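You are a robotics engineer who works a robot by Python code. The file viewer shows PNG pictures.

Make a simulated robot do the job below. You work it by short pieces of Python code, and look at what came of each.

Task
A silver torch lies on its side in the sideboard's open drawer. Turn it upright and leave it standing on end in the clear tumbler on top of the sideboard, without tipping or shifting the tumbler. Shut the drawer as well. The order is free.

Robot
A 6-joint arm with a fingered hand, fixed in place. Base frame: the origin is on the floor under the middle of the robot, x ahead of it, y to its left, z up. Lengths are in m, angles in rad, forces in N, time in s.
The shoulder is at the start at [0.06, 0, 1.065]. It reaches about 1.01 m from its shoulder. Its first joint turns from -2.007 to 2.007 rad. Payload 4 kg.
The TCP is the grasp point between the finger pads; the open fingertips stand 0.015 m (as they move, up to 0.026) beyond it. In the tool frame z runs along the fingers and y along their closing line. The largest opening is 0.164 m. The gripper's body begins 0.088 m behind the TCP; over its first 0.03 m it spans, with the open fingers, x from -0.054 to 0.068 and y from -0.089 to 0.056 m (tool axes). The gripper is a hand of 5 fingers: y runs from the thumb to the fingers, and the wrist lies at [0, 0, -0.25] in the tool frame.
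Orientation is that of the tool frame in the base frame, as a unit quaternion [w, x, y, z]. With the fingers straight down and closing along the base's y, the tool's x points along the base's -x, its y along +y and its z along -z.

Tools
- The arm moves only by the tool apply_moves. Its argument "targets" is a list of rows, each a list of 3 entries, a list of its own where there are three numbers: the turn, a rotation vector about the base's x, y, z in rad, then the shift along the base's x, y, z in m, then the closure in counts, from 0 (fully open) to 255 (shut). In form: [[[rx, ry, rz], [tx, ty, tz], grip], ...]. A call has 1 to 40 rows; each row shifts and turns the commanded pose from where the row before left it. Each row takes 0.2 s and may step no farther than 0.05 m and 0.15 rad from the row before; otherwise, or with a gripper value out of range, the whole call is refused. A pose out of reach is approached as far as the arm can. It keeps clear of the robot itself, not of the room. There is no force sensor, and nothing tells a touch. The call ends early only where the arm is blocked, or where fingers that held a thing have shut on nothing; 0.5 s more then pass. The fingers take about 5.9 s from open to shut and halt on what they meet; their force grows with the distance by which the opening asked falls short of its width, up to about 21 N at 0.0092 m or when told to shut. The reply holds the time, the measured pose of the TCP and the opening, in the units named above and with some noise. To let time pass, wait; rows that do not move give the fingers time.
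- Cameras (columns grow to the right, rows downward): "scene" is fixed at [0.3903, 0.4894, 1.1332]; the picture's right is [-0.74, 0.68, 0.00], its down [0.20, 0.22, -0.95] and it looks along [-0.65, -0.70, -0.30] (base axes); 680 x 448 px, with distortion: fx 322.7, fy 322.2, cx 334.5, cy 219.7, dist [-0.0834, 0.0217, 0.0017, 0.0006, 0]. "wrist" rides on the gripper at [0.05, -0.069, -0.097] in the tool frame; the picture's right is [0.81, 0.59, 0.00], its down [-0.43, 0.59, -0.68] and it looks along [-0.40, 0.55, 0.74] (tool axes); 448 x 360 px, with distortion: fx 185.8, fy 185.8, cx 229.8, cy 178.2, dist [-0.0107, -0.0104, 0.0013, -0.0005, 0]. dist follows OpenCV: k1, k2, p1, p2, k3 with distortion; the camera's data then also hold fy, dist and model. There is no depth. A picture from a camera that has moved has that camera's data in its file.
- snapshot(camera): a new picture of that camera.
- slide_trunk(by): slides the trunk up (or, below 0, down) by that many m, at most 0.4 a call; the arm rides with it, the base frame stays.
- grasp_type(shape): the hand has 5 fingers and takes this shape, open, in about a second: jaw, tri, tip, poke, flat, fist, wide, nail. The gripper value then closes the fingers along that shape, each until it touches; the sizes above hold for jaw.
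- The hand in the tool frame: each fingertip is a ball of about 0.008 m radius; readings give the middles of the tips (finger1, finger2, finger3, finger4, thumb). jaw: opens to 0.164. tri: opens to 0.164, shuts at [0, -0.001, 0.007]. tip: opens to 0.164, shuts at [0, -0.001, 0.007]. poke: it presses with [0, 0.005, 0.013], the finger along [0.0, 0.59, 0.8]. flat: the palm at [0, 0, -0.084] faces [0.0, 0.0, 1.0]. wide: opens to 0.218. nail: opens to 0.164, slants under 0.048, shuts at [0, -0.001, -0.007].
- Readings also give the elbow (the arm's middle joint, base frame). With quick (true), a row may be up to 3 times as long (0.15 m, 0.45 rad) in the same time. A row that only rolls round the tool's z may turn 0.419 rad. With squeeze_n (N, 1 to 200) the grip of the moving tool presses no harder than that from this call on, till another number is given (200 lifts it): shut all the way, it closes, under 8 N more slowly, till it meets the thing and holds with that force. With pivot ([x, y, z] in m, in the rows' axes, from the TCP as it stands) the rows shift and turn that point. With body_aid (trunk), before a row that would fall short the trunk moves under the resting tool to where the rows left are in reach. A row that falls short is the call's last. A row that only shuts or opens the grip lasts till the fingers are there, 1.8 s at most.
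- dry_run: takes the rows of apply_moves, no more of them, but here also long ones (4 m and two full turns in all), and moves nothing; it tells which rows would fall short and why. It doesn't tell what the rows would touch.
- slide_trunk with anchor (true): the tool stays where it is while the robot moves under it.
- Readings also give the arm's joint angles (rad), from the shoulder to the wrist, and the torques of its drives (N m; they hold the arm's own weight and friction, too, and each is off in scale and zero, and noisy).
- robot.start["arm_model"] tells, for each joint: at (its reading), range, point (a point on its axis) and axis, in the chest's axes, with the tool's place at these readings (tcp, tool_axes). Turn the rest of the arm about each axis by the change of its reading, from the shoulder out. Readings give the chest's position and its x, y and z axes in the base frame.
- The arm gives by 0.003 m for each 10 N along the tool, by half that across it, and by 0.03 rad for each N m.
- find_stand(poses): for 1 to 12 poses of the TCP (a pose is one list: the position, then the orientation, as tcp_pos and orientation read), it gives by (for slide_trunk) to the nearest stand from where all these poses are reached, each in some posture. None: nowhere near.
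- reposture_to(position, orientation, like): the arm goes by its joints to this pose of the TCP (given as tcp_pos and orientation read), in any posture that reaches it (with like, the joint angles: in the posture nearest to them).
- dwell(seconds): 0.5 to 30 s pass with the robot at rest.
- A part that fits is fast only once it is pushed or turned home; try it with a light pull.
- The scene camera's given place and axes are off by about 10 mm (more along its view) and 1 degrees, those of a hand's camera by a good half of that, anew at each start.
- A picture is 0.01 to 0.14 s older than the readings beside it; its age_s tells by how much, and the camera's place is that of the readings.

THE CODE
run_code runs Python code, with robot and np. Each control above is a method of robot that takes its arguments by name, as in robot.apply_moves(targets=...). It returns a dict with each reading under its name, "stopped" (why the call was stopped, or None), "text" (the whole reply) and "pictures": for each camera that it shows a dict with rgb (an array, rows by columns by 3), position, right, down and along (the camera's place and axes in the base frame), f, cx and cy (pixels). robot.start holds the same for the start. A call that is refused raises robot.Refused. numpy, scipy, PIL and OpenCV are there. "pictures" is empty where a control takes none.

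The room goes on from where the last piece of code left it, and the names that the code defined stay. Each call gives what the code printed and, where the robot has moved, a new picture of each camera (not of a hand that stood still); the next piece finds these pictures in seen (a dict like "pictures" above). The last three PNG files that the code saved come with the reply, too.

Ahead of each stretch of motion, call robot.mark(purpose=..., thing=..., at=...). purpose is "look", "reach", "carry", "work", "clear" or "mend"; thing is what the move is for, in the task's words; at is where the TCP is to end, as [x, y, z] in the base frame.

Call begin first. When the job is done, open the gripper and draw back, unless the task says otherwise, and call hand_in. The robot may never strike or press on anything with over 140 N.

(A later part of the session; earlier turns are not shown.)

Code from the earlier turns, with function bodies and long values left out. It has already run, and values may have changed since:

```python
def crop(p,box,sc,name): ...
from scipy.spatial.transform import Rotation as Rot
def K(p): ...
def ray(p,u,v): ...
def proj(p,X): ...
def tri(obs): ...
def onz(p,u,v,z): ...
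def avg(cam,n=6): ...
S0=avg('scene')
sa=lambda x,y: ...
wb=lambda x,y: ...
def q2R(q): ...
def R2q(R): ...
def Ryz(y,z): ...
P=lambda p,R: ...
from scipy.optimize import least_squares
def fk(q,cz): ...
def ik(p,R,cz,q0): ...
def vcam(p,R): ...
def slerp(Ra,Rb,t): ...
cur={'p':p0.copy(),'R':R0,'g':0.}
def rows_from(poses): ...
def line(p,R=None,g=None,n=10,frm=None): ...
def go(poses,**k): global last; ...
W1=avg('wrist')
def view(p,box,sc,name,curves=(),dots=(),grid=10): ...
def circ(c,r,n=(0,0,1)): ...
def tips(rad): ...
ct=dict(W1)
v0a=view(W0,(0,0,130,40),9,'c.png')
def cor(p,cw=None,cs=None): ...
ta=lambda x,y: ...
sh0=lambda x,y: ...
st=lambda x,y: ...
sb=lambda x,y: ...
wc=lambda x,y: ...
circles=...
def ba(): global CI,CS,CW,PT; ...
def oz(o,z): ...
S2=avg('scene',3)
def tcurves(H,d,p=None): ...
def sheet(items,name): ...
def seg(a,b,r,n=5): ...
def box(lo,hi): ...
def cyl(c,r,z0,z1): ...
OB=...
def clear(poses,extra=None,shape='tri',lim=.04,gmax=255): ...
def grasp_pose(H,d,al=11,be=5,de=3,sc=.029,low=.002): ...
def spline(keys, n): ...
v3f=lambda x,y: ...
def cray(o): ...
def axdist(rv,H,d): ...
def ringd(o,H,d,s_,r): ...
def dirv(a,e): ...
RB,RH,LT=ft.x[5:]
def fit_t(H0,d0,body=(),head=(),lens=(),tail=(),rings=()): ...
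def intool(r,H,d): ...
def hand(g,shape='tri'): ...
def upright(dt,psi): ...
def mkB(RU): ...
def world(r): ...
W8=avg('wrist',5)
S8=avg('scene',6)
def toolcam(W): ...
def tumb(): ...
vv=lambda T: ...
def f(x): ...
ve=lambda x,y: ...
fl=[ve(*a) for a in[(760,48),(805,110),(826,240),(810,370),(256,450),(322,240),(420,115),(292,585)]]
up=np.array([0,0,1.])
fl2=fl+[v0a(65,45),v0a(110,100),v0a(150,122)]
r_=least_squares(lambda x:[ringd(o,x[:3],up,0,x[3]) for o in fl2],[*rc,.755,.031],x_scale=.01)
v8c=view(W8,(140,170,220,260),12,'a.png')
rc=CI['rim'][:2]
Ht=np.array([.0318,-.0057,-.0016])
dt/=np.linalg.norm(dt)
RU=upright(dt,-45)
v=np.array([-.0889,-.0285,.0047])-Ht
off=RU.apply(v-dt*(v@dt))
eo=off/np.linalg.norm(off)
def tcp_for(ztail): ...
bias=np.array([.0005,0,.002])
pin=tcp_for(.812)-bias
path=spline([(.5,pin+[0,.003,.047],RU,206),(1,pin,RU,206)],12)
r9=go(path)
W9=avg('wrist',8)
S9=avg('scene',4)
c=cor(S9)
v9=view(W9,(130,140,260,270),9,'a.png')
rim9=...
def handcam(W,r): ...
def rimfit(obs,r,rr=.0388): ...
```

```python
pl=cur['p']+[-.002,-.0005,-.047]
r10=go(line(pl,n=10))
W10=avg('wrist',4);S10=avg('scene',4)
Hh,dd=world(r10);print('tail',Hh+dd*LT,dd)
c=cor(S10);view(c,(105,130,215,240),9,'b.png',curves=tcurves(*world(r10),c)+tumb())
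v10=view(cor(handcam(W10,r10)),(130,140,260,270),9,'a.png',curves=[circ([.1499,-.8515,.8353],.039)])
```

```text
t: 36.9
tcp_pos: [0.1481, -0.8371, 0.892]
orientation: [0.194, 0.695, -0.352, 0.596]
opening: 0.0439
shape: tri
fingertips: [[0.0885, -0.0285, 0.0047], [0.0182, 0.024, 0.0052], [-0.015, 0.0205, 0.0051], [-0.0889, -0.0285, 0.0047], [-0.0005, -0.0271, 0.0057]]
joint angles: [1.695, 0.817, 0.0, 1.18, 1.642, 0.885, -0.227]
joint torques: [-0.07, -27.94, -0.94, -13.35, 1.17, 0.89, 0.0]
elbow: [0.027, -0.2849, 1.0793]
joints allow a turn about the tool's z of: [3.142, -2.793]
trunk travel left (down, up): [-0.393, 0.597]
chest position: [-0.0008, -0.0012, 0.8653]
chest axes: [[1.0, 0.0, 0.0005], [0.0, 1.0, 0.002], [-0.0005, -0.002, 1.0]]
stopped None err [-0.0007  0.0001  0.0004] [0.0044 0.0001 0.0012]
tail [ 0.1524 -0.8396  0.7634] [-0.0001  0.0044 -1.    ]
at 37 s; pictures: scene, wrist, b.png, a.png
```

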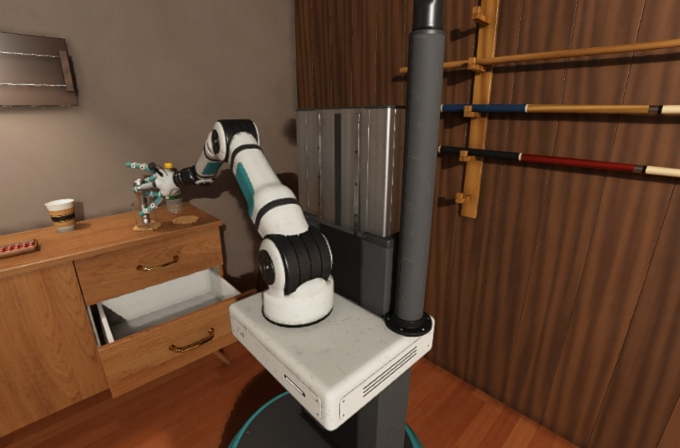

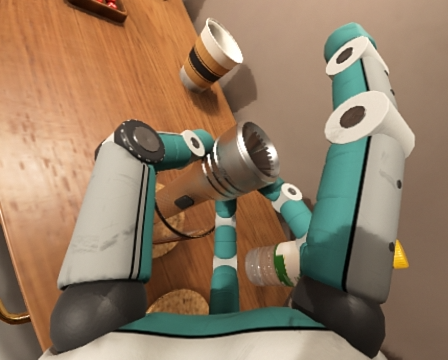

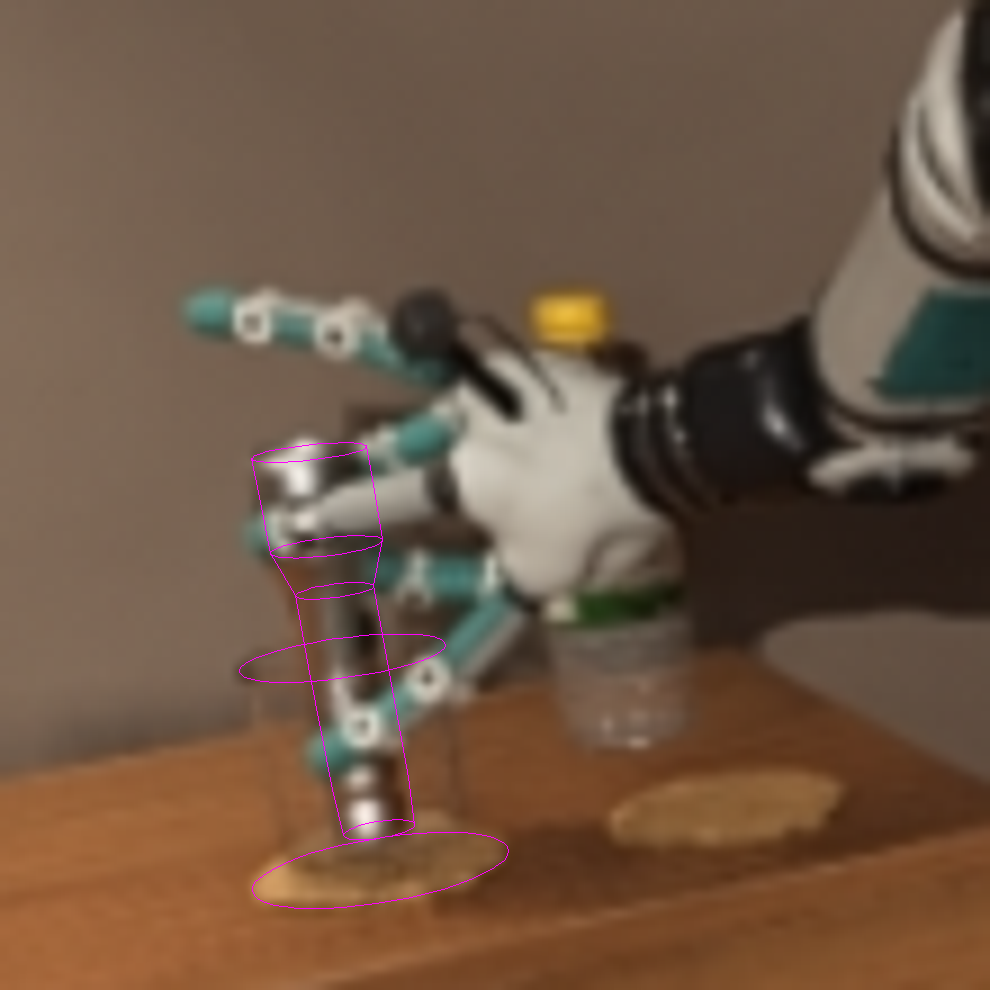

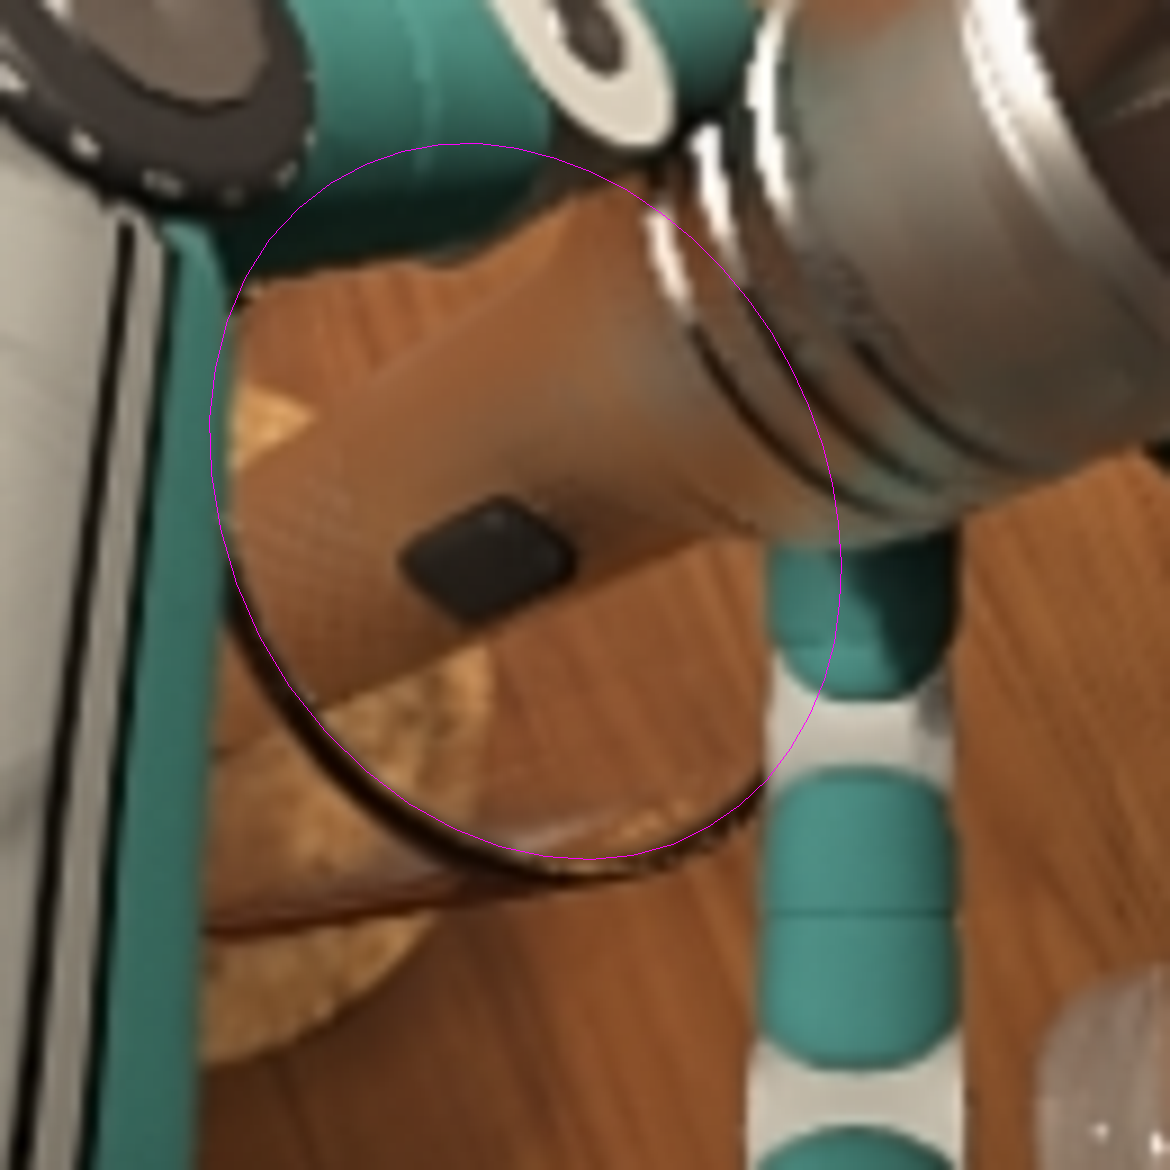

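```python
def btn(W):
    g=W['rgb'][192:213,171:197,0].astype(float);lo=np.percentile(g,10);hi=np.percentile(g,70)
    w=np.clip(((lo+hi)/2+10-g)/20,0,1);yy,xx=np.mgrid[192:213,171:197];return np.array([(w*xx).sum(),(w*yy).sum()])/w.sum()
b0=btn(W10);print(btn(W9),b0)
for i in range(3):
    p=cur['p']-[0,0,.003]
    r=robot.apply_moves(targets=rows_from(line(p,n=2)));cur['p']=p
    Wn=avg('wrist',2);Hh,dd=world(r)
    print('tail',Hh+dd*LT,'err',r['tcp_pos'][2]-p[2],r['joint torques'],btn(Wn)-b0,r['orientation'],r['fingertips'][1:3])
    if r['joint torques'][4]<.8 or np.linalg.norm(btn(Wn)-b0)>.6: break
r11=r;W11=Wn;S11=avg('scene',4)
c=cor(S11);view(c,(115,165,185,240),13,'b.png')
v11=view(cor(handcam(W11,r11)),(130,140,260,270),9,'a.png',curves=[circ([.1499,-.8515,.8353],.039)])
```

```text
[184.5012 202.036 ] [185.0542 201.7877]
tail [ 0.1545 -0.8406  0.7623] err 0.002282582823746049 [-0.14, -25.02, -0.98, -12.6, 0.81, 0.72, 0.08] [ 0.1658 -0.0827] [0.195, 0.694, -0.352, 0.597] [[0.0182, 0.024, 0.0052], [-0.015, 0.0205, 0.0051]]
tail [ 0.1545 -0.8412  0.7612] err 0.004182582823746062 [-0.45, -21.19, -1.59, -9.73, -0.08, -0.01, -0.03] [ 0.2313 -0.3314] [0.195, 0.693, -0.351, 0.598] [[0.0186, 0.0231, 0.0051], [-0.015, 0.0205, 0.0051]]
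at 38 s; pictures: scene, wrist, b.png, a.png
```

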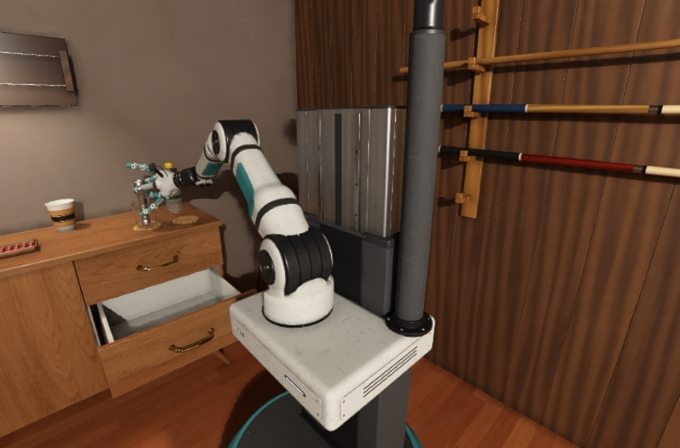

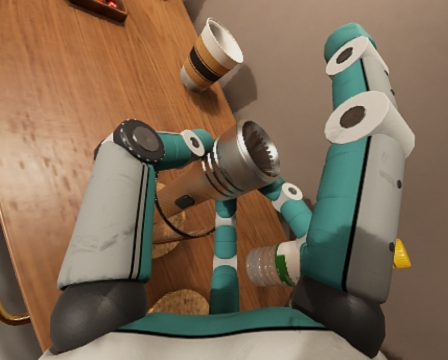

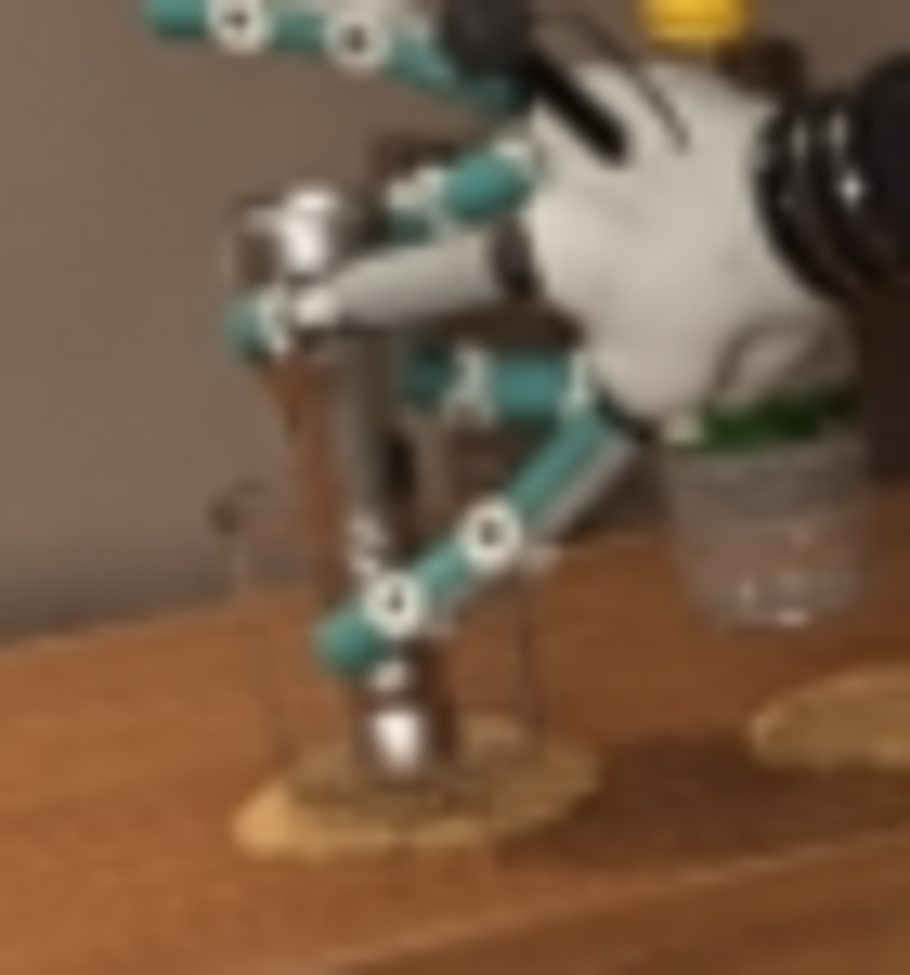

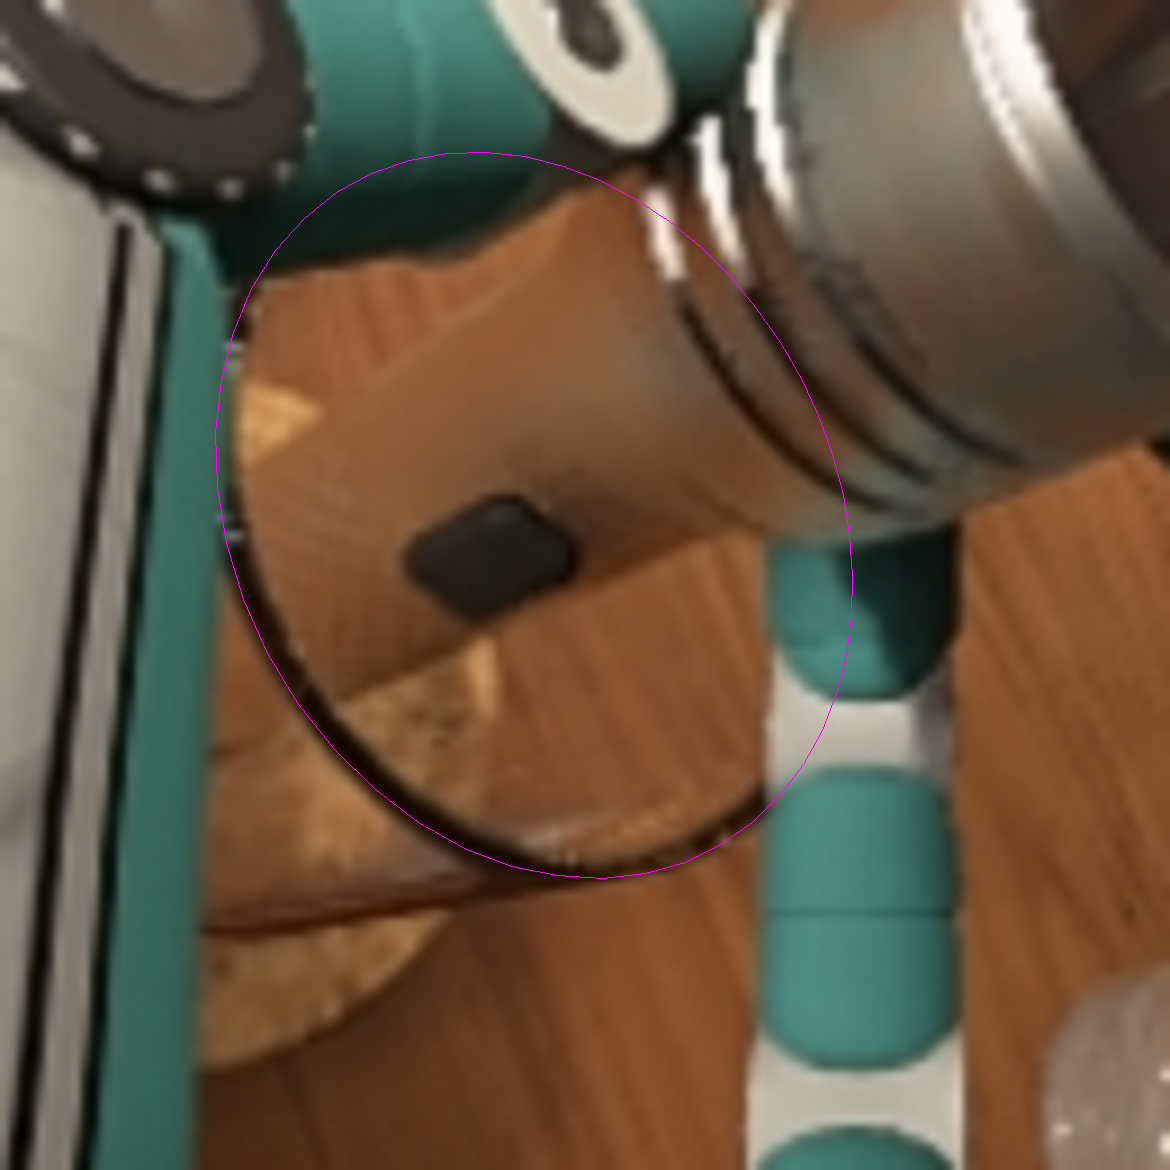

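```python
Hs,ds=world(r11);print(Hs,ds)
robot.mark(purpose='clear',thing='silver torch',at=(cur['p']+RU.apply([0,0,-.09])).tolist())
p=cur['p'].copy()
path=[(p+[0,0,z],RU,g) for z,g in[(.0015,200),(.0028,194),(.0034,188),(.0038,182),(.0042,174),(.0048,164),(.0055,152)]]
r12=go(path)
W12=avg('wrist',4);S12=avg('scene',4)
c=cor(S12);view(c,(115,165,185,240),13,'b.png',curves=tcurves(Hs,ds,c))
c=cor(handcam(W12,r12));v12=view(c,(120,100,300,270),7,'a.png',curves=[circ([.1499,-.8515,.8353],.039)]+tcurves(Hs,ds,c))
```

```text
[ 0.1539 -0.8411  0.9217] [ 0.004  -0.0004 -1.    ]
t: 40.9
tcp_pos: [0.15, -0.8376, 0.8918]
orientation: [0.194, 0.695, -0.352, 0.597]
opening: 0.0668
shape: tri
fingertips: [[0.1133, -0.0372, -0.0115], [0.024, 0.0335, 0.0057], [-0.0242, 0.0337, 0.0069], [-0.1119, -0.0372, -0.0107], [0.0002, -0.0413, 0.0065]]
joint angles: [1.695, 0.817, 0.0, 1.183, 1.644, 0.885, -0.229]
joint torques: [-0.11, -24.36, -0.92, -11.85, 0.79, 0.53, 0.2]
elbow: [0.0248, -0.2806, 1.0777]
joints allow a turn about the tool's z of: [3.142, -2.793]
trunk travel left (down, up): [-0.393, 0.597]
chest position: [-0.0011, -0.0028, 0.8651]
chest axes: [[1.0, 0.0, 0.0006], [0.0, 1.0, 0.0018], [-0.0006, -0.0018, 1.0]]
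stopped None err [ 0.0012 -0.0004  0.0007] [ 0.0037 -0.0013  0.0016]
at 41 s; pictures: scene, wrist, b.png, a.png
```

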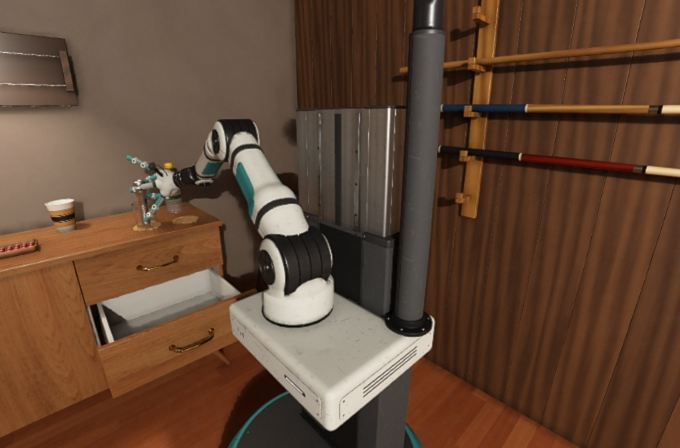

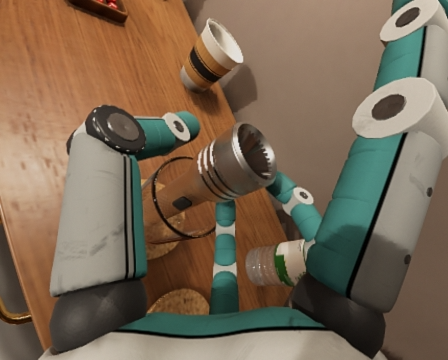

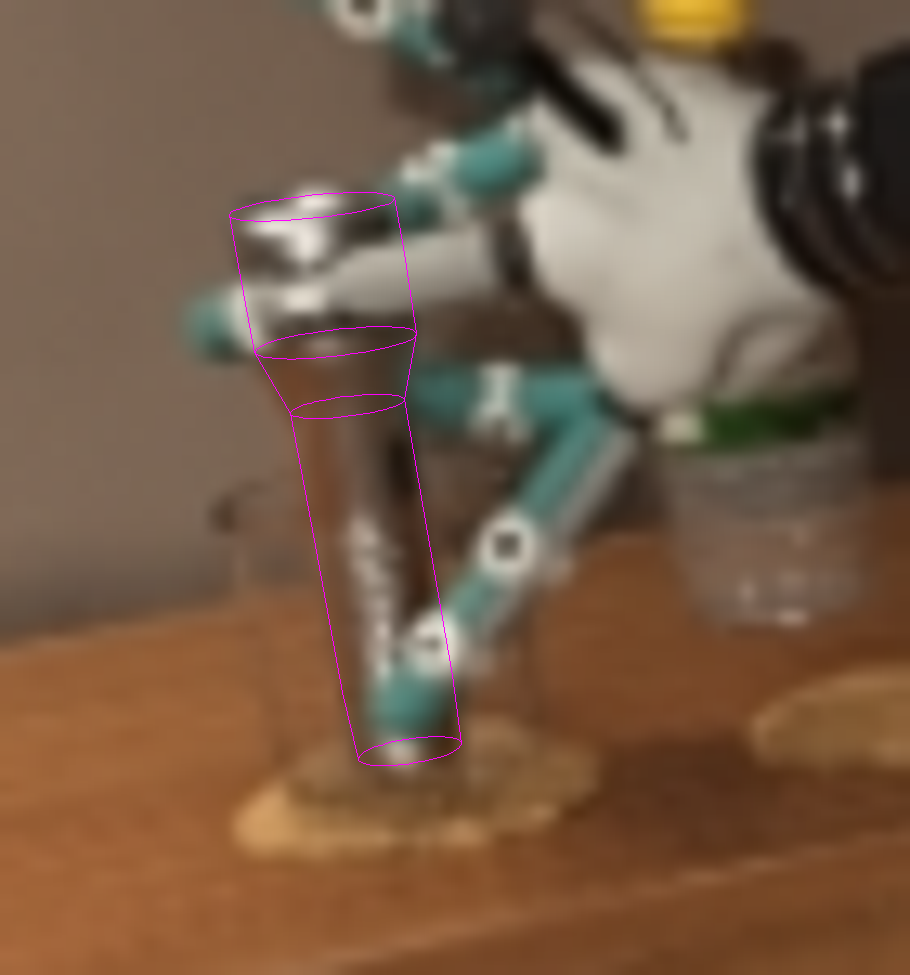

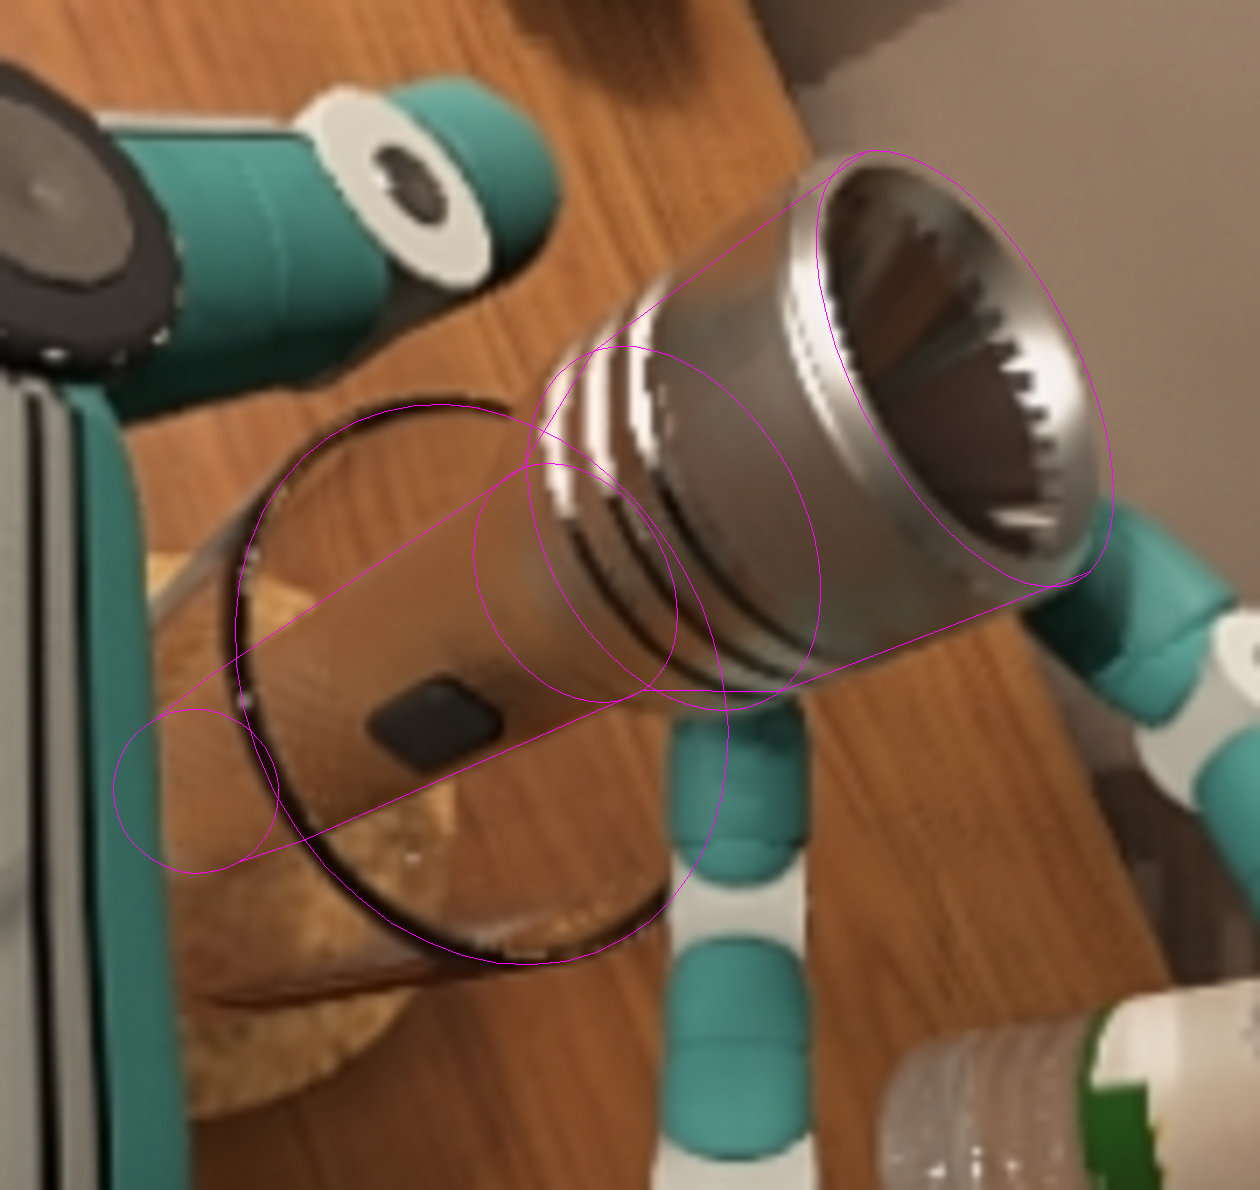

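```python
OB['thead']=cyl([.154,-.840],.022,.875,.923);OB['tbody']=cyl([.154,-.840],.016,.76,.88);OB['tumbler']=cyl([.1505,-.8505],.0402,.74,.837)
OB['lh']=box([.085,-.47,.444],[.23,-.417,.467])
def Rpush(th): 
    t=np.radians(th);return Ryz([0,-np.cos(t),np.sin(t)],[0,-np.sin(t),-np.cos(t)])
for th in(25,35,45):
    print(th,[ik([.157,y,.515],Rpush(th),.865,np.array([1.3,.8,0,2,0,.3,0.])) for y in(-.425,-.55,-.725)])
# platform corners, from the scene picture before and after the trunk sank 0.2
up2=dict(cor(S2));up2['position']=up2['position']+[0,0,.2]
print(tri([(cor(S0),218,215),(up2,230,306)]),tri([(cor(S0),221,252),(up2,233,336)]))
```

```text
25 [(array([ 1.2789,  0.6005, -0.    ,  2.3813,  0.4423, -0.286 , -0.1602]), 0.0), (array([ 1.3579,  0.7364, -0.    ,  2.0155,  1.1725, -0.0962, -0.977 ]), 0.0), (array([ 1.417 ,  1.0386,  0.    ,  1.354 , -0.2021,  0.3239,  0.3319]), 0.0)]
35 [(array([ 1.2424,  0.6513,  0.    ,  2.4543,  0.3449, -0.5762, -0.0198]), 0.0), (array([ 1.3389,  0.7493,  0.    ,  2.1107,  0.4023, -0.3414, -0.1897]), 0.0), (array([ 1.4071,  1.0053, -0.    ,  1.4999, -1.235 ,  0.0982,  1.3686]), 0.0)]
45 [(array([ 1.2019,  0.7466, -0.    ,  2.4941,  0.3368, -0.8778,  0.0474]), 0.0), (array([ 1.3189,  0.7985,  0.    ,  2.1743,  0.3059, -0.6225, -0.0705]), 0.0), (array([ 1.3973,  1.0084, -0.    ,  1.6027,  0.4645, -0.2747, -0.3254]), 0.0)]
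(array([ 0.1573, -0.1068,  0.9509]), [0.0003, 0.0003]) (array([ 0.1592, -0.1094,  0.8742]), [0.0006, 0.0006])
at 41 s; pictures: none, as the robot has not moved
```

```python
def Rpush2(th,ph): return Rot.from_euler('y',-ph,degrees=True)*Rpush(th)
qn=np.array(r12['joint angles'])
for x,z in((.157,.52),(.04,.49),(.30,.5)):
  for th,ph in((40,30),(40,45),(45,40),(45,55)):
    print(x,th,ph,[ik([x,y,z],Rpush2(th,ph),.865,np.array([1.6,.8,0,2,2.2,.9,-1.2]))[0].round(2).tolist() for y in(-.425,-.725)])
```

```text
0.157 40 30 [[1.57, 0.77, 0.0, 2.49, 2.65, 0.95, -2.48], [1.57, 1.04, 0.0, 1.56, 2.07, 0.45, -1.76]]
0.157 40 45 [[1.72, 0.88, 0.0, 2.43, 2.36, 1.11, -2.28], [1.64, 1.11, -0.0, 1.52, 1.99, 0.69, -1.57]]
0.157 45 40 [[1.64, 0.89, -0.0, 2.47, 2.57, 1.17, -2.41], [1.6, 1.08, 0.0, 1.58, 2.23, 0.65, -1.82]]
0.157 45 55 [[1.76, 1.0, 0.0, 2.39, 2.33, 1.32, -2.23], [1.66, 1.17, 0.0, 1.52, 2.14, 0.86, -1.62]]
0.04 40 30 [[1.98, 0.87, 0.0, 2.38, 2.26, 0.91, -2.52], [1.77, 1.13, -0.0, 1.47, 1.82, 0.55, -1.68]]
0.04 40 45 [[2.1, 0.97, -0.0, 2.28, 1.97, 1.04, -2.26], [1.84, 1.22, 0.0, 1.38, 1.75, 0.78, -1.49]]
0.04 45 40 [[2.07, 0.98, -0.0, 2.34, 2.16, 1.09, -2.44], [1.81, 1.18, -0.0, 1.47, 1.97, 0.72, -1.73]]
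0.04 45 55 [[2.16, 1.08, 0.0, 2.23, 1.94, 1.21, -2.21], [1.86, 1.28, 0.0, 1.37, 1.9, 0.93, -1.52]]
0.3 40 30 [[1.07, 0.84, -0.0, 2.37, 3.1, 0.91, -2.41], [1.32, 1.11, -0.0, 1.46, 2.44, 0.34, -1.93]]
0.3 40 45 [[1.2, 0.94, 0.0, 2.35, 2.84, 1.15, -2.2], [1.39, 1.17, -0.0, 1.45, 2.29, 0.59, -1.68]]
0.3 45 40 [[1.1, 0.94, 0.0, 2.37, 3.05, 1.17, -2.29], [1.35, 1.15, 0.0, 1.5, 2.57, 0.55, -1.96]]
0.3 45 55 [[1.21, 1.06, 0.0, 2.33, 2.84, 1.39, -2.11], [1.4, 1.23, -0.0, 1.46, 2.44, 0.78, -1.72]]
at 41 s; pictures: none, as the robot has not moved
```

```python
RD=Rpush(45);ppre=np.array([.157,-.415,.517])
pa=cur['p'].copy();bk=-RU.apply([0,0,1]);yt=RU.apply([0,1,0])
keys=[(.12,pa+bk*.035+yt*.002+[0,0,.004],RU,147),(.26,pa+bk*.10+[0.005,.015,.012],RU,152),(.5,np.array([.085,-.60,.87]),RU,205),(.76,np.array([.135,-.43,.67]),RU,245),(1,ppre,RU,255)]
N=34;base=spline(keys,N)
i0=10
qa,_=ik(base[i0][0],RU,.865,qn);qb,_=ik(ppre,RD,.865,np.array([1.2,.75,0,2.49,.34,-.88,.05]));print(qa,qb)
path=base[:i0+1];q=qa.copy();qs=[]
for i in range(i0+1,N):
    u=(i-i0)/(N-1-i0);u=u*u*(3-2*u);qq=qa+(qb-qa)*u
    def f(x):
        qq[[0,1,3]]=x;return fk(qq,.865)[0]-base[i][0]
    x=least_squares(f,q[[0,1,3]]).x;qq[[0,1,3]]=x;q=qq.copy();qs.append(q)
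    path.append((base[i][0],fk(q,.865)[1] if i<N-1 else RD,base[i][2]))
print(np.round(qs,2))
print([round(a[2]) for a in path])
clear([(pa,RU,152)]+path,lim=.05)
rows=rows_from(path);print(max(np.linalg.norm(a[0]) for a in rows),max(np.linalg.norm(a[1]) for a in rows))
print(robot.dry_run(targets=rows+[[[0,0,0],[0,-.31,0],255]])['text'])
```

```text
[ 1.8275  0.5519  0.      1.5458  1.6482  1.0096 -0.3394] [ 1.1879  0.7394  0.      2.5201  0.3444 -0.895   0.0574]
[[ 1.83  0.5   0.    1.63  1.64  1.   -0.34]
 [ 1.84  0.43  0.    1.71  1.62  0.97 -0.33]
 [ 1.83  0.36  0.    1.8   1.59  0.92 -0.32]
 [ 1.83  0.29  0.    1.89  1.54  0.86 -0.31]
 [ 1.82  0.21  0.    1.98  1.49  0.78 -0.29]
 [ 1.8   0.14  0.    2.06  1.43  0.69 -0.27]
 [ 1.76  0.07  0.    2.14  1.36  0.59 -0.25]
 [ 1.72  0.02  0.    2.24  1.28  0.48 -0.23]
 [ 1.65 -0.03  0.    2.33  1.21  0.36 -0.2 ]
 [ 1.58 -0.04  0.    2.41  1.12  0.24 -0.18]
 [ 1.5  -0.03  0.    2.48  1.04  0.12 -0.15]
 [ 1.42  0.    0.    2.53  0.95 -0.   -0.13]
 [ 1.35  0.07  0.    2.56  0.87 -0.13 -0.1 ]
 [ 1.29  0.14  0.    2.57  0.79 -0.25 -0.08]
 [ 1.25  0.23  0.    2.58  0.71 -0.36 -0.05]
 [ 1.22  0.31  0.    2.58  0.63 -0.47 -0.03]
 [ 1.2   0.39  0.    2.58  0.56 -0.57 -0.01]
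 [ 1.19  0.47  0.    2.58  0.5  -0.66  0.01]
 [ 1.18  0.54  0.    2.57  0.45 -0.74  0.03]
 [ 1.18  0.61  0.    2.56  0.41 -0.81  0.04]
 [ 1.19  0.66  0.    2.55  0.37 -0.85  0.05]
 [ 1.19  0.71  0.    2.54  0.35 -0.88  0.06]
 [ 1.19  0.74  0.    2.52  0.34 -0.89  0.06]]
[151, 150, 149, 148, 147, 147, 147, 148, 150, 152, 154, 160, 168, 178, 188, 197, 205, 212, 219, 225, 231, 237, 241, 244, 246, 248, 250, 252, 253, 254, 254, 255, 255, 255]
[(('f3', 'tbody'), (0.0064, 0)), (('f5', 'thead'), (0.0072, 2)), (('f3', 'thead'), (0.0075, 0)), (('f2', 'thead'), (0.0076, 0)), (('f3', 'tumbler'), (0.01, 0)), (('f5', 'tbody'), (0.0189, 0)), (('f4', 'tumbler'), (0.0269, 0)), (('f1', 'lh'), (0.0269, 34)), (('f2', 'tbody'), (0.0271, 0)), (('f4', 'lh'), (0.0273, 34)), (('f2', 'front'), (0.0286, 31)), (('f3', 'front'), (0.029, 31)), (('f5', 'lh'), (0.0305, 34)), (('f5', 'front'), (0.039, 31)), (('f4', 'top'), (0.0397, 0)), (('f4', 'tbody'), (0.0402, 0)), (('f2', 'lh'), (0.0406, 34)), (('f3', 'lh'), (0.0406, 34)), (('f1', 'front'), (0.0451, 29)), (('f1', 'thead'), (0.0487, 0))]
0.13664508614510154 0.04360375979134652
would fall short: row 26, 27, 28, 29, 30, 31 (row 26: joint 3 at its end (1 is at the shoulder); short by 0.022 m and 0.105 rad; another posture of the arm reaches the last pose; with body_aid the robot looks for a place from which the rows are in reach)
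fingertips at the last pose, as now bent (base frame): [[0.271, -0.691, 0.499], [0.182, -0.753, 0.537], [0.134, -0.753, 0.537], [0.046, -0.692, 0.499], [0.158, -0.701, 0.485]]
at 41 s; pictures: scene, wrist
```

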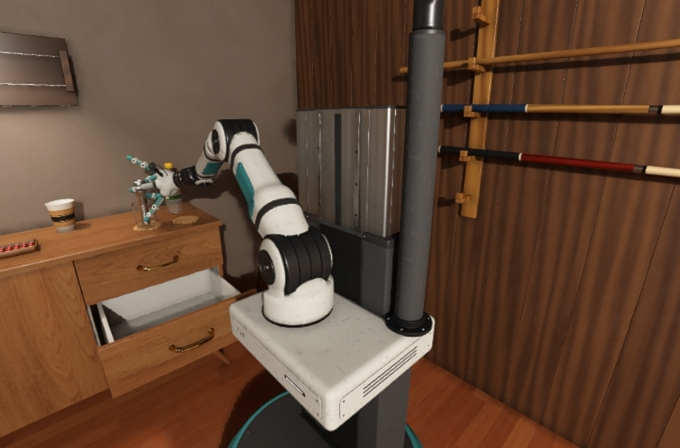

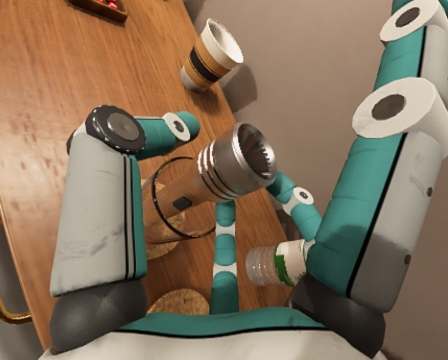

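```python
RD=Rpush(36);RE=Rpush(48);ppre=np.array([.157,-.425,.508])
keys=[(.12,pa+bk*.035+yt*.001+[0,0,.004],RU,146),(.26,pa+bk*.10+[0.005,.015,.012],RU,152),(.5,np.array([.09,-.62,.86]),RU,205),(.76,np.array([.14,-.46,.67]),RU,245),(1,ppre,RU,255)]
N=34;base=spline(keys,N)
qa,_=ik(base[i0][0],RU,.865,qn);qb,_=ik(ppre,RD,.865,np.array([1.2,.75,0,2.49,.34,-.6,.05]));print(qa,qb)
path=base[:i0+1];q=qa.copy();qs=[]
for i in range(i0+1,N):
    u=(i-i0)/(N-1-i0);u=u*u*(3-2*u);qq=qa+(qb-qa)*u
    def f(x):
        qq[[0,1,3]]=x;return fk(qq,.865)[0]-base[i][0]
    x=least_squares(f,q[[0,1,3]]).x;qq[[0,1,3]]=x;q=qq.copy();qs.append(q)
    path.append((base[i][0],fk(q,.865)[1] if i<N-1 else RD,base[i][2]))
print(np.round(qs,2)[:,3])
clear([(pa,RU,152)]+path,lim=.04)
rows=rows_from(path);print(max(np.linalg.norm(a[0]) for a in rows),max(np.linalg.norm(a[1]) for a in rows))
print(robot.dry_run(targets=rows_from(path+[(np.array([.157,-.725,.508]),RE,255)]))['text'])
```

```text
[ 1.8269  0.5548  0.      1.5418  1.6477  1.009  -0.3381] [ 1.2385  0.684   0.      2.4504  0.3345 -0.6209 -0.0026]
[1.61 1.69 1.77 1.84 1.91 1.98 2.06 2.14 2.22 2.29 2.35 2.4  2.43 2.45
 2.47 2.48 2.49 2.5  2.5  2.49 2.48 2.47 2.45]
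[(('f3', 'tbody'), (0.0064, 0)), (('f3', 'thead'), (0.0075, 0)), (('f2', 'thead'), (0.0076, 0)), (('f5', 'thead'), (0.0076, 1)), (('f3', 'tumbler'), (0.01, 0)), (('f2', 'front'), (0.0169, 31)), (('f3', 'front'), (0.0173, 31)), (('f5', 'tbody'), (0.0189, 0)), (('f1', 'lh'), (0.0194, 34)), (('f4', 'lh'), (0.02, 34)), (('f5', 'lh'), (0.0216, 34)), (('f4', 'tumbler'), (0.0269, 0)), (('f2', 'tbody'), (0.0271, 0)), (('f5', 'front'), (0.0273, 30)), (('f2', 'lh'), (0.0301, 34)), (('f3', 'lh'), (0.0301, 34)), (('f1', 'front'), (0.0339, 29)), (('f4', 'top'), (0.0397, 0))]
0.1267894215451387 0.04007976593419893
would fall short: row 25 (row 25: the arm can't take that pose from this posture; short by 0.017 m and 0.087 rad; another posture of the arm reaches the last pose; with body_aid the robot looks for a place from which the rows are in reach)
fingertips at the last pose, as now bent (base frame): [[0.271, -0.692, 0.489], [0.182, -0.752, 0.529], [0.134, -0.752, 0.529], [0.046, -0.693, 0.488], [0.158, -0.702, 0.474]]
at 41 s; pictures: scene, wrist
```

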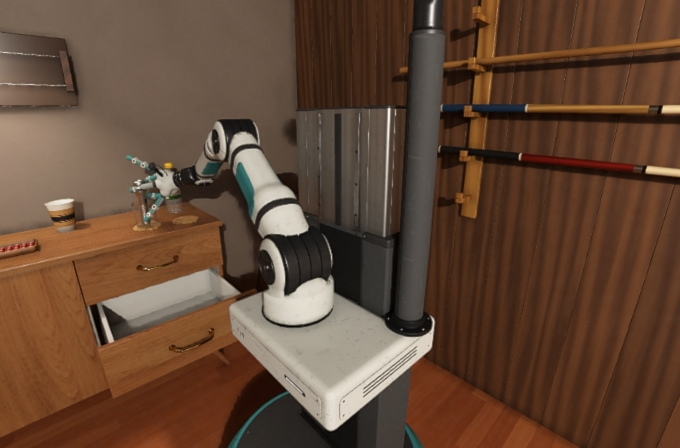

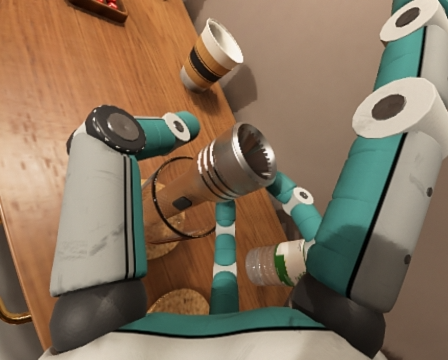

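```python
def mk(e4,e5):
    path=base[:i0+1];q=qa.copy();qs=[]
    for i in range(i0+1,N):
        u0=(i-i0)/(N-1-i0);sm=lambda u:min(u,1)**2*(3-2*min(u,1));qq=qa.copy()
        qq[4]+=(qb[4]-qa[4])*sm(u0*e4);qq[6]+=(qb[6]-qa[6])*sm(u0*e4);qq[5]+=(qb[5]-qa[5])*sm(u0**e5)
        def f(x):
            qq[[0,1,3]]=x;return fk(qq,.865)[0]-base[i][0]
        x=least_squares(f,q[[0,1,3]]).x;qq[[0,1,3]]=x;q=qq.copy();qs.append(q)
        path.append((base[i][0],fk(q,.865)[1] if i<N-1 else RD,base[i][2]))
    return path,np.array(qs)
for e4,e5 in[(1,1.05),(1,1.1),(1.2,1.0),(1.2,1.05),(1.2,1.1),(1.2,1.2),(1.3,1.15)]:
    pth,qs=mk(e4,e5);rows=rows_from(pth);j=np.abs(qs[:,5]).argmin()
    print(e4,e5,round(max(np.linalg.norm(a[0]) for a in rows),3),qs[:,3].max().round(3),qs[j-1:j+2,5],robot.dry_run(targets=rows_from(pth+[(np.array([.157,-.725,.508]),RE,255)]))['text'].split('\n')[0][:110])
```

```text
1 1.05 0.127 2.494 [ 0.0738 -0.0325 -0.1357] every row is in reach
1 1.1 0.128 2.492 [ 0.1114  0.002  -0.1049] would fall short: row 26 (row 26: the arm can't take that pose from this posture; short by 0.023 m and 0.122 r
1.2 1.0 0.131 2.507 [ 0.1409  0.0355 -0.0675] every row is in reach
1.2 1.05 0.131 2.503 [ 0.0738 -0.0325 -0.1357] every row is in reach
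1.2 1.1 0.131 2.499 [ 0.1114  0.002  -0.1049] every row is in reach
1.2 1.2 0.131 2.493 [ 0.0694 -0.0442 -0.1549] every row is in reach
1.3 1.15 0.133 2.496 [ 0.148   0.036  -0.0744] every row is in reach
at 41 s; pictures: scene, wrist
```

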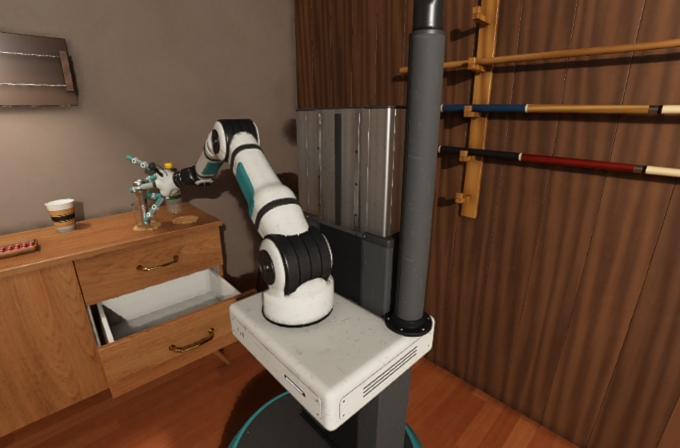

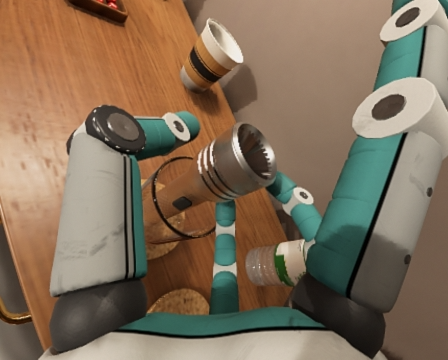

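```python
pth,qs=mk(1.2,1.2);clear(pth,lim=.03)
robot.mark(purpose='clear',thing='silver torch',at=pth[i0][0].tolist())
r13=go(pth[:i0+1])
W13=avg('wrist',4);S13=avg('scene',4)
c=cor(S13);view(c,(115,165,185,240),13,'b.png',curves=tcurves(Hs,ds,c)+tumb())
c=cor(W13);v13=view(c,(120,60,300,230),7,'a.png',curves=tumb()+tcurves(Hs,ds,c))
```

```text
[(('f5', 'thead'), (0.0076, 0)), (('f3', 'thead'), (0.008, 0)), (('f3', 'tbody'), (0.0081, 0)), (('f2', 'thead'), (0.0085, 0)), (('f3', 'tumbler'), (0.0112, 0)), (('f2', 'front'), (0.017, 30)), (('f3', 'front'), (0.0172, 30)), (('f5', 'tbody'), (0.0192, 0)), (('f1', 'lh'), (0.0194, 33)), (('f4', 'lh'), (0.02, 33)), (('f5', 'lh'), (0.0216, 33)), (('f5', 'front'), (0.0277, 29)), (('f4', 'tumbler'), (0.0282, 0)), (('f2', 'tbody'), (0.0287, 0))]
t: 43.6
tcp_pos: [0.085, -0.742, 0.9246]
orientation: [0.196, 0.694, -0.353, 0.596]
opening: 0.0641
shape: tri
fingertips: [[0.111, -0.0364, -0.0088], [0.0234, 0.0329, 0.0064], [-0.024, 0.0328, 0.0073], [-0.1096, -0.0354, -0.008], [-0.0004, -0.0404, 0.0063]]
joint angles: [1.824, 0.548, 0.0, 1.546, 1.649, 1.005, -0.335]
joint torques: [-0.54, -21.14, -0.05, -11.63, 0.66, 0.84, 0.2]
elbow: [0.0071, -0.2108, 1.1453]
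joints allow a turn about the tool's z of: [3.316, -2.618]
trunk travel left (down, up): [-0.393, 0.597]
chest position: [-0.0013, -0.0023, 0.8651]
chest axes: [[1.0, 0.0, 0.0008], [0.0, 1.0, 0.0013], [-0.0008, -0.0013, 1.0]]
stopped None err [ 0.0003 -0.0012  0.0014] [ 0.0024 -0.0001 -0.0032]
at 44 s; pictures: scene, wrist, b.png, a.png
```

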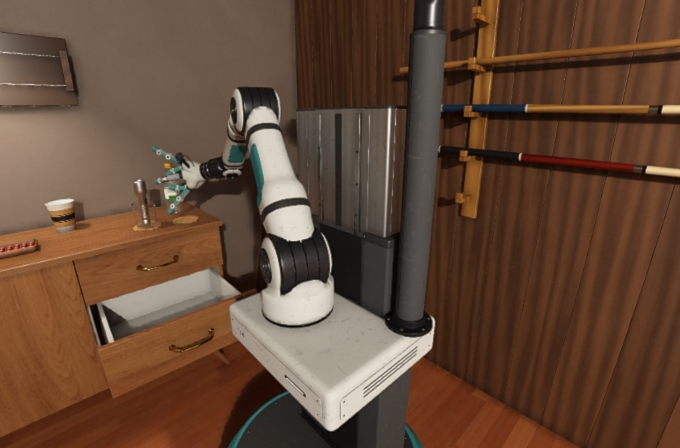

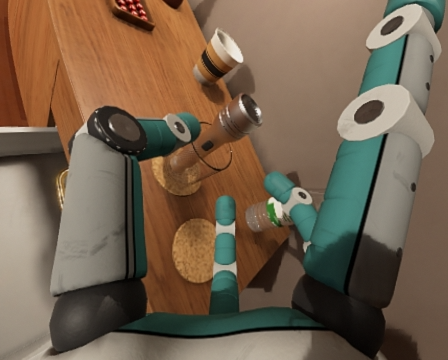

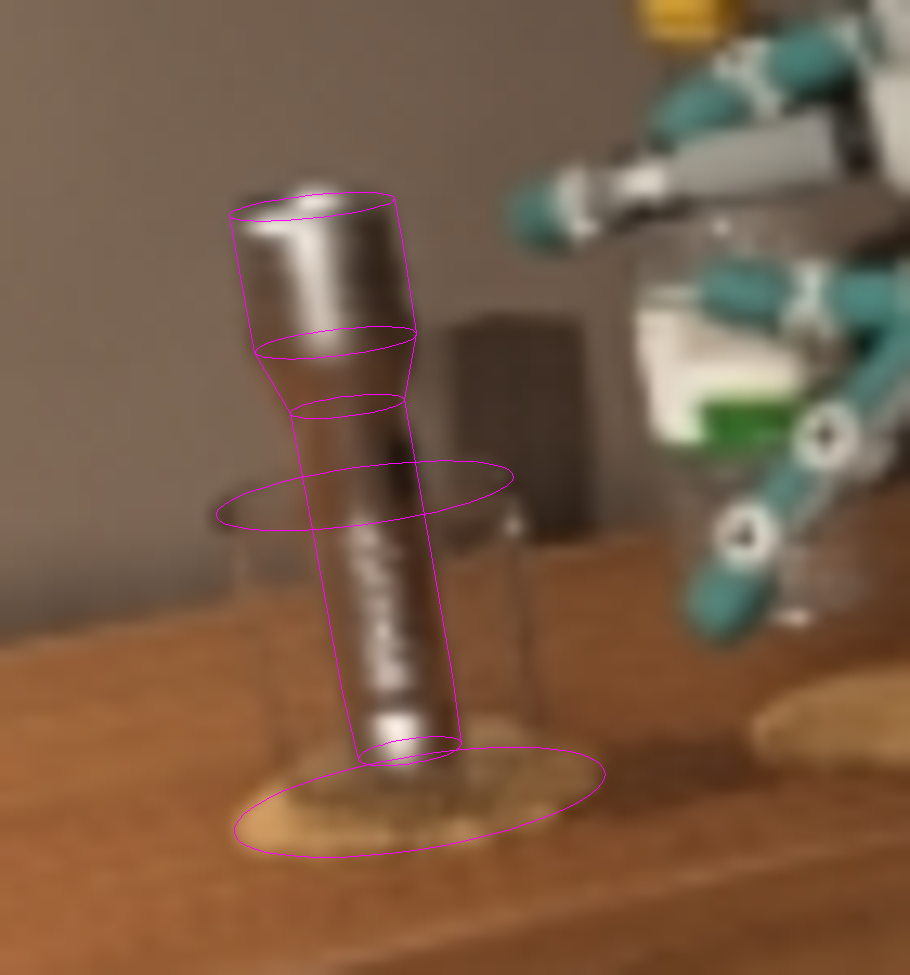

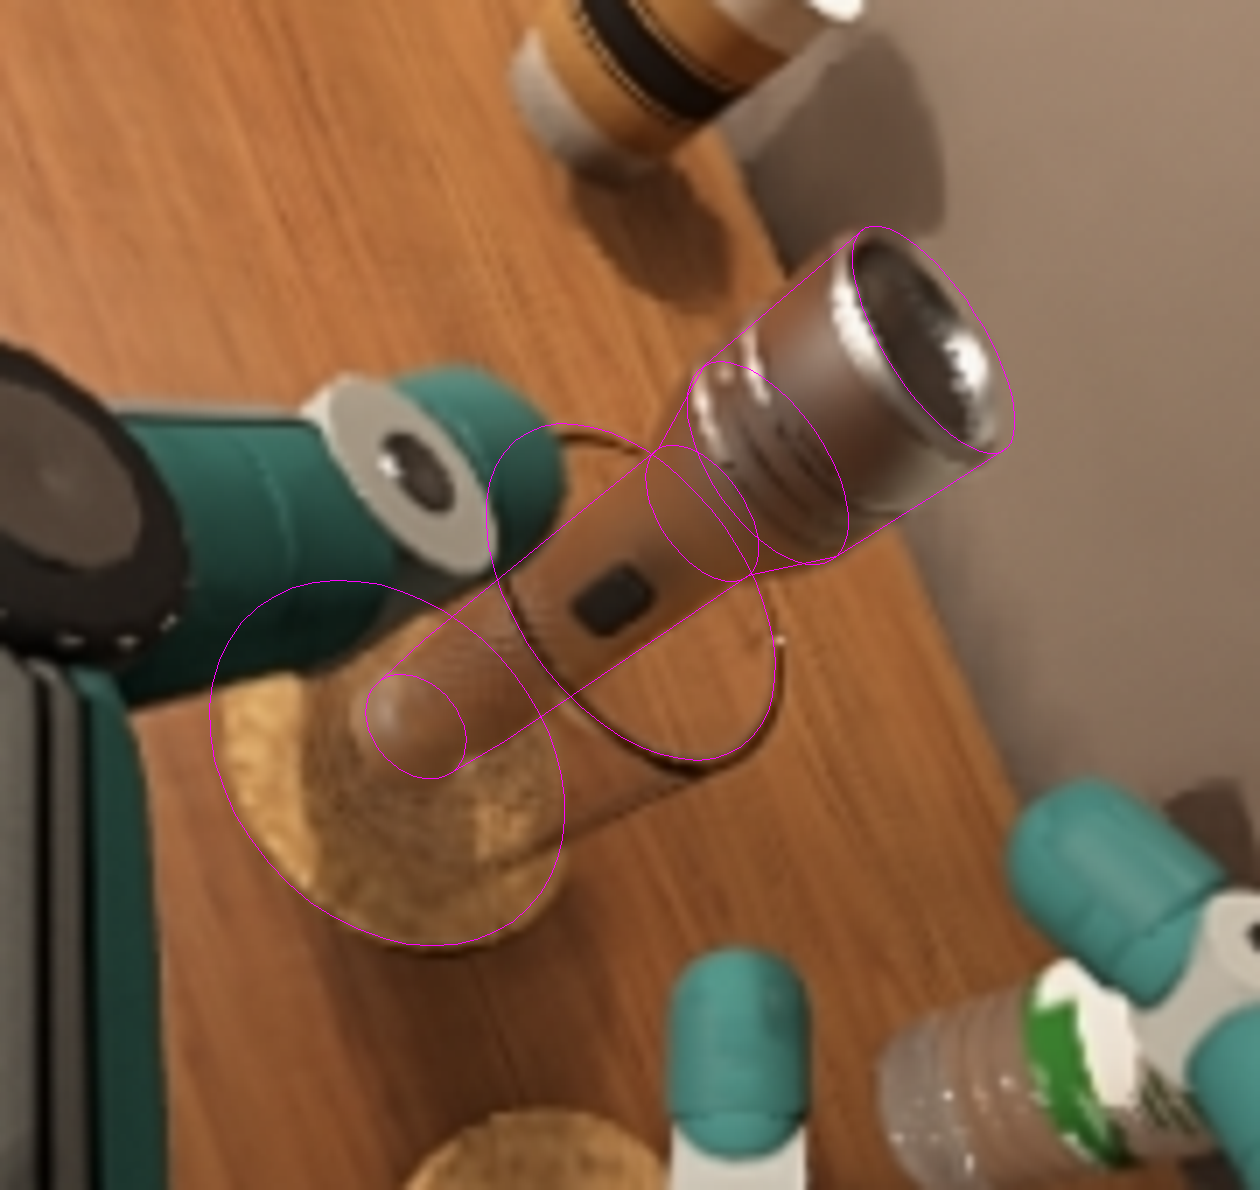

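```python
t=robot.dry_run(targets=rows_from(pth[i0+1:]))['text'];print(t)
if t.startswith('every'):
    robot.mark(purpose='reach',thing='drawer',at=ppre.tolist())
    r14=go(pth[i0+1:])
    W14=avg('wrist',3);S14=avg('scene',3)
    view(S14,(60,200,300,410),5,'b.png')
    view(W14,(0,0,448,360),2.6,'a.png')
```

```text
every row is in reach
fingertips at the last pose, as now bent (base frame): [[0.269, -0.391, 0.495], [0.181, -0.455, 0.523], [0.134, -0.456, 0.523], [0.048, -0.391, 0.494], [0.158, -0.396, 0.481]]
t: 49.4
tcp_pos: [0.157, -0.4233, 0.5086]
orientation: [0.31, 0.951, 0.001, 0.0]
opening: 0.0
shape: tri
fingertips: [[0.1009, -0.0333, -0.0013], [0.0049, 0.0031, 0.0098], [-0.0071, 0.0042, 0.0094], [-0.1022, -0.0329, -0.0012], [0.0008, -0.0079, 0.0066]]
joint angles: [1.234, 0.677, 0.0, 2.457, 0.339, -0.625, -0.003]
joint torques: [-0.15, -15.74, -1.31, -2.55, -0.16, -0.6, 0.05]
elbow: [0.1424, -0.2364, 1.1168]
joints allow a turn about the tool's z of: [2.967, -2.967]
trunk travel left (down, up): [-0.393, 0.597]
chest position: [0.0011, 0.0001, 0.8657]
chest axes: [[1.0, 0.0, -0.0001], [0.0, 1.0, 0.0007], [0.0001, -0.0007, 1.0]]
stopped None err [0.     0.0017 0.0006] [-0.0019  0.0006  0.0019]
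at 49 s; pictures: scene, wrist, b.png, a.png
```

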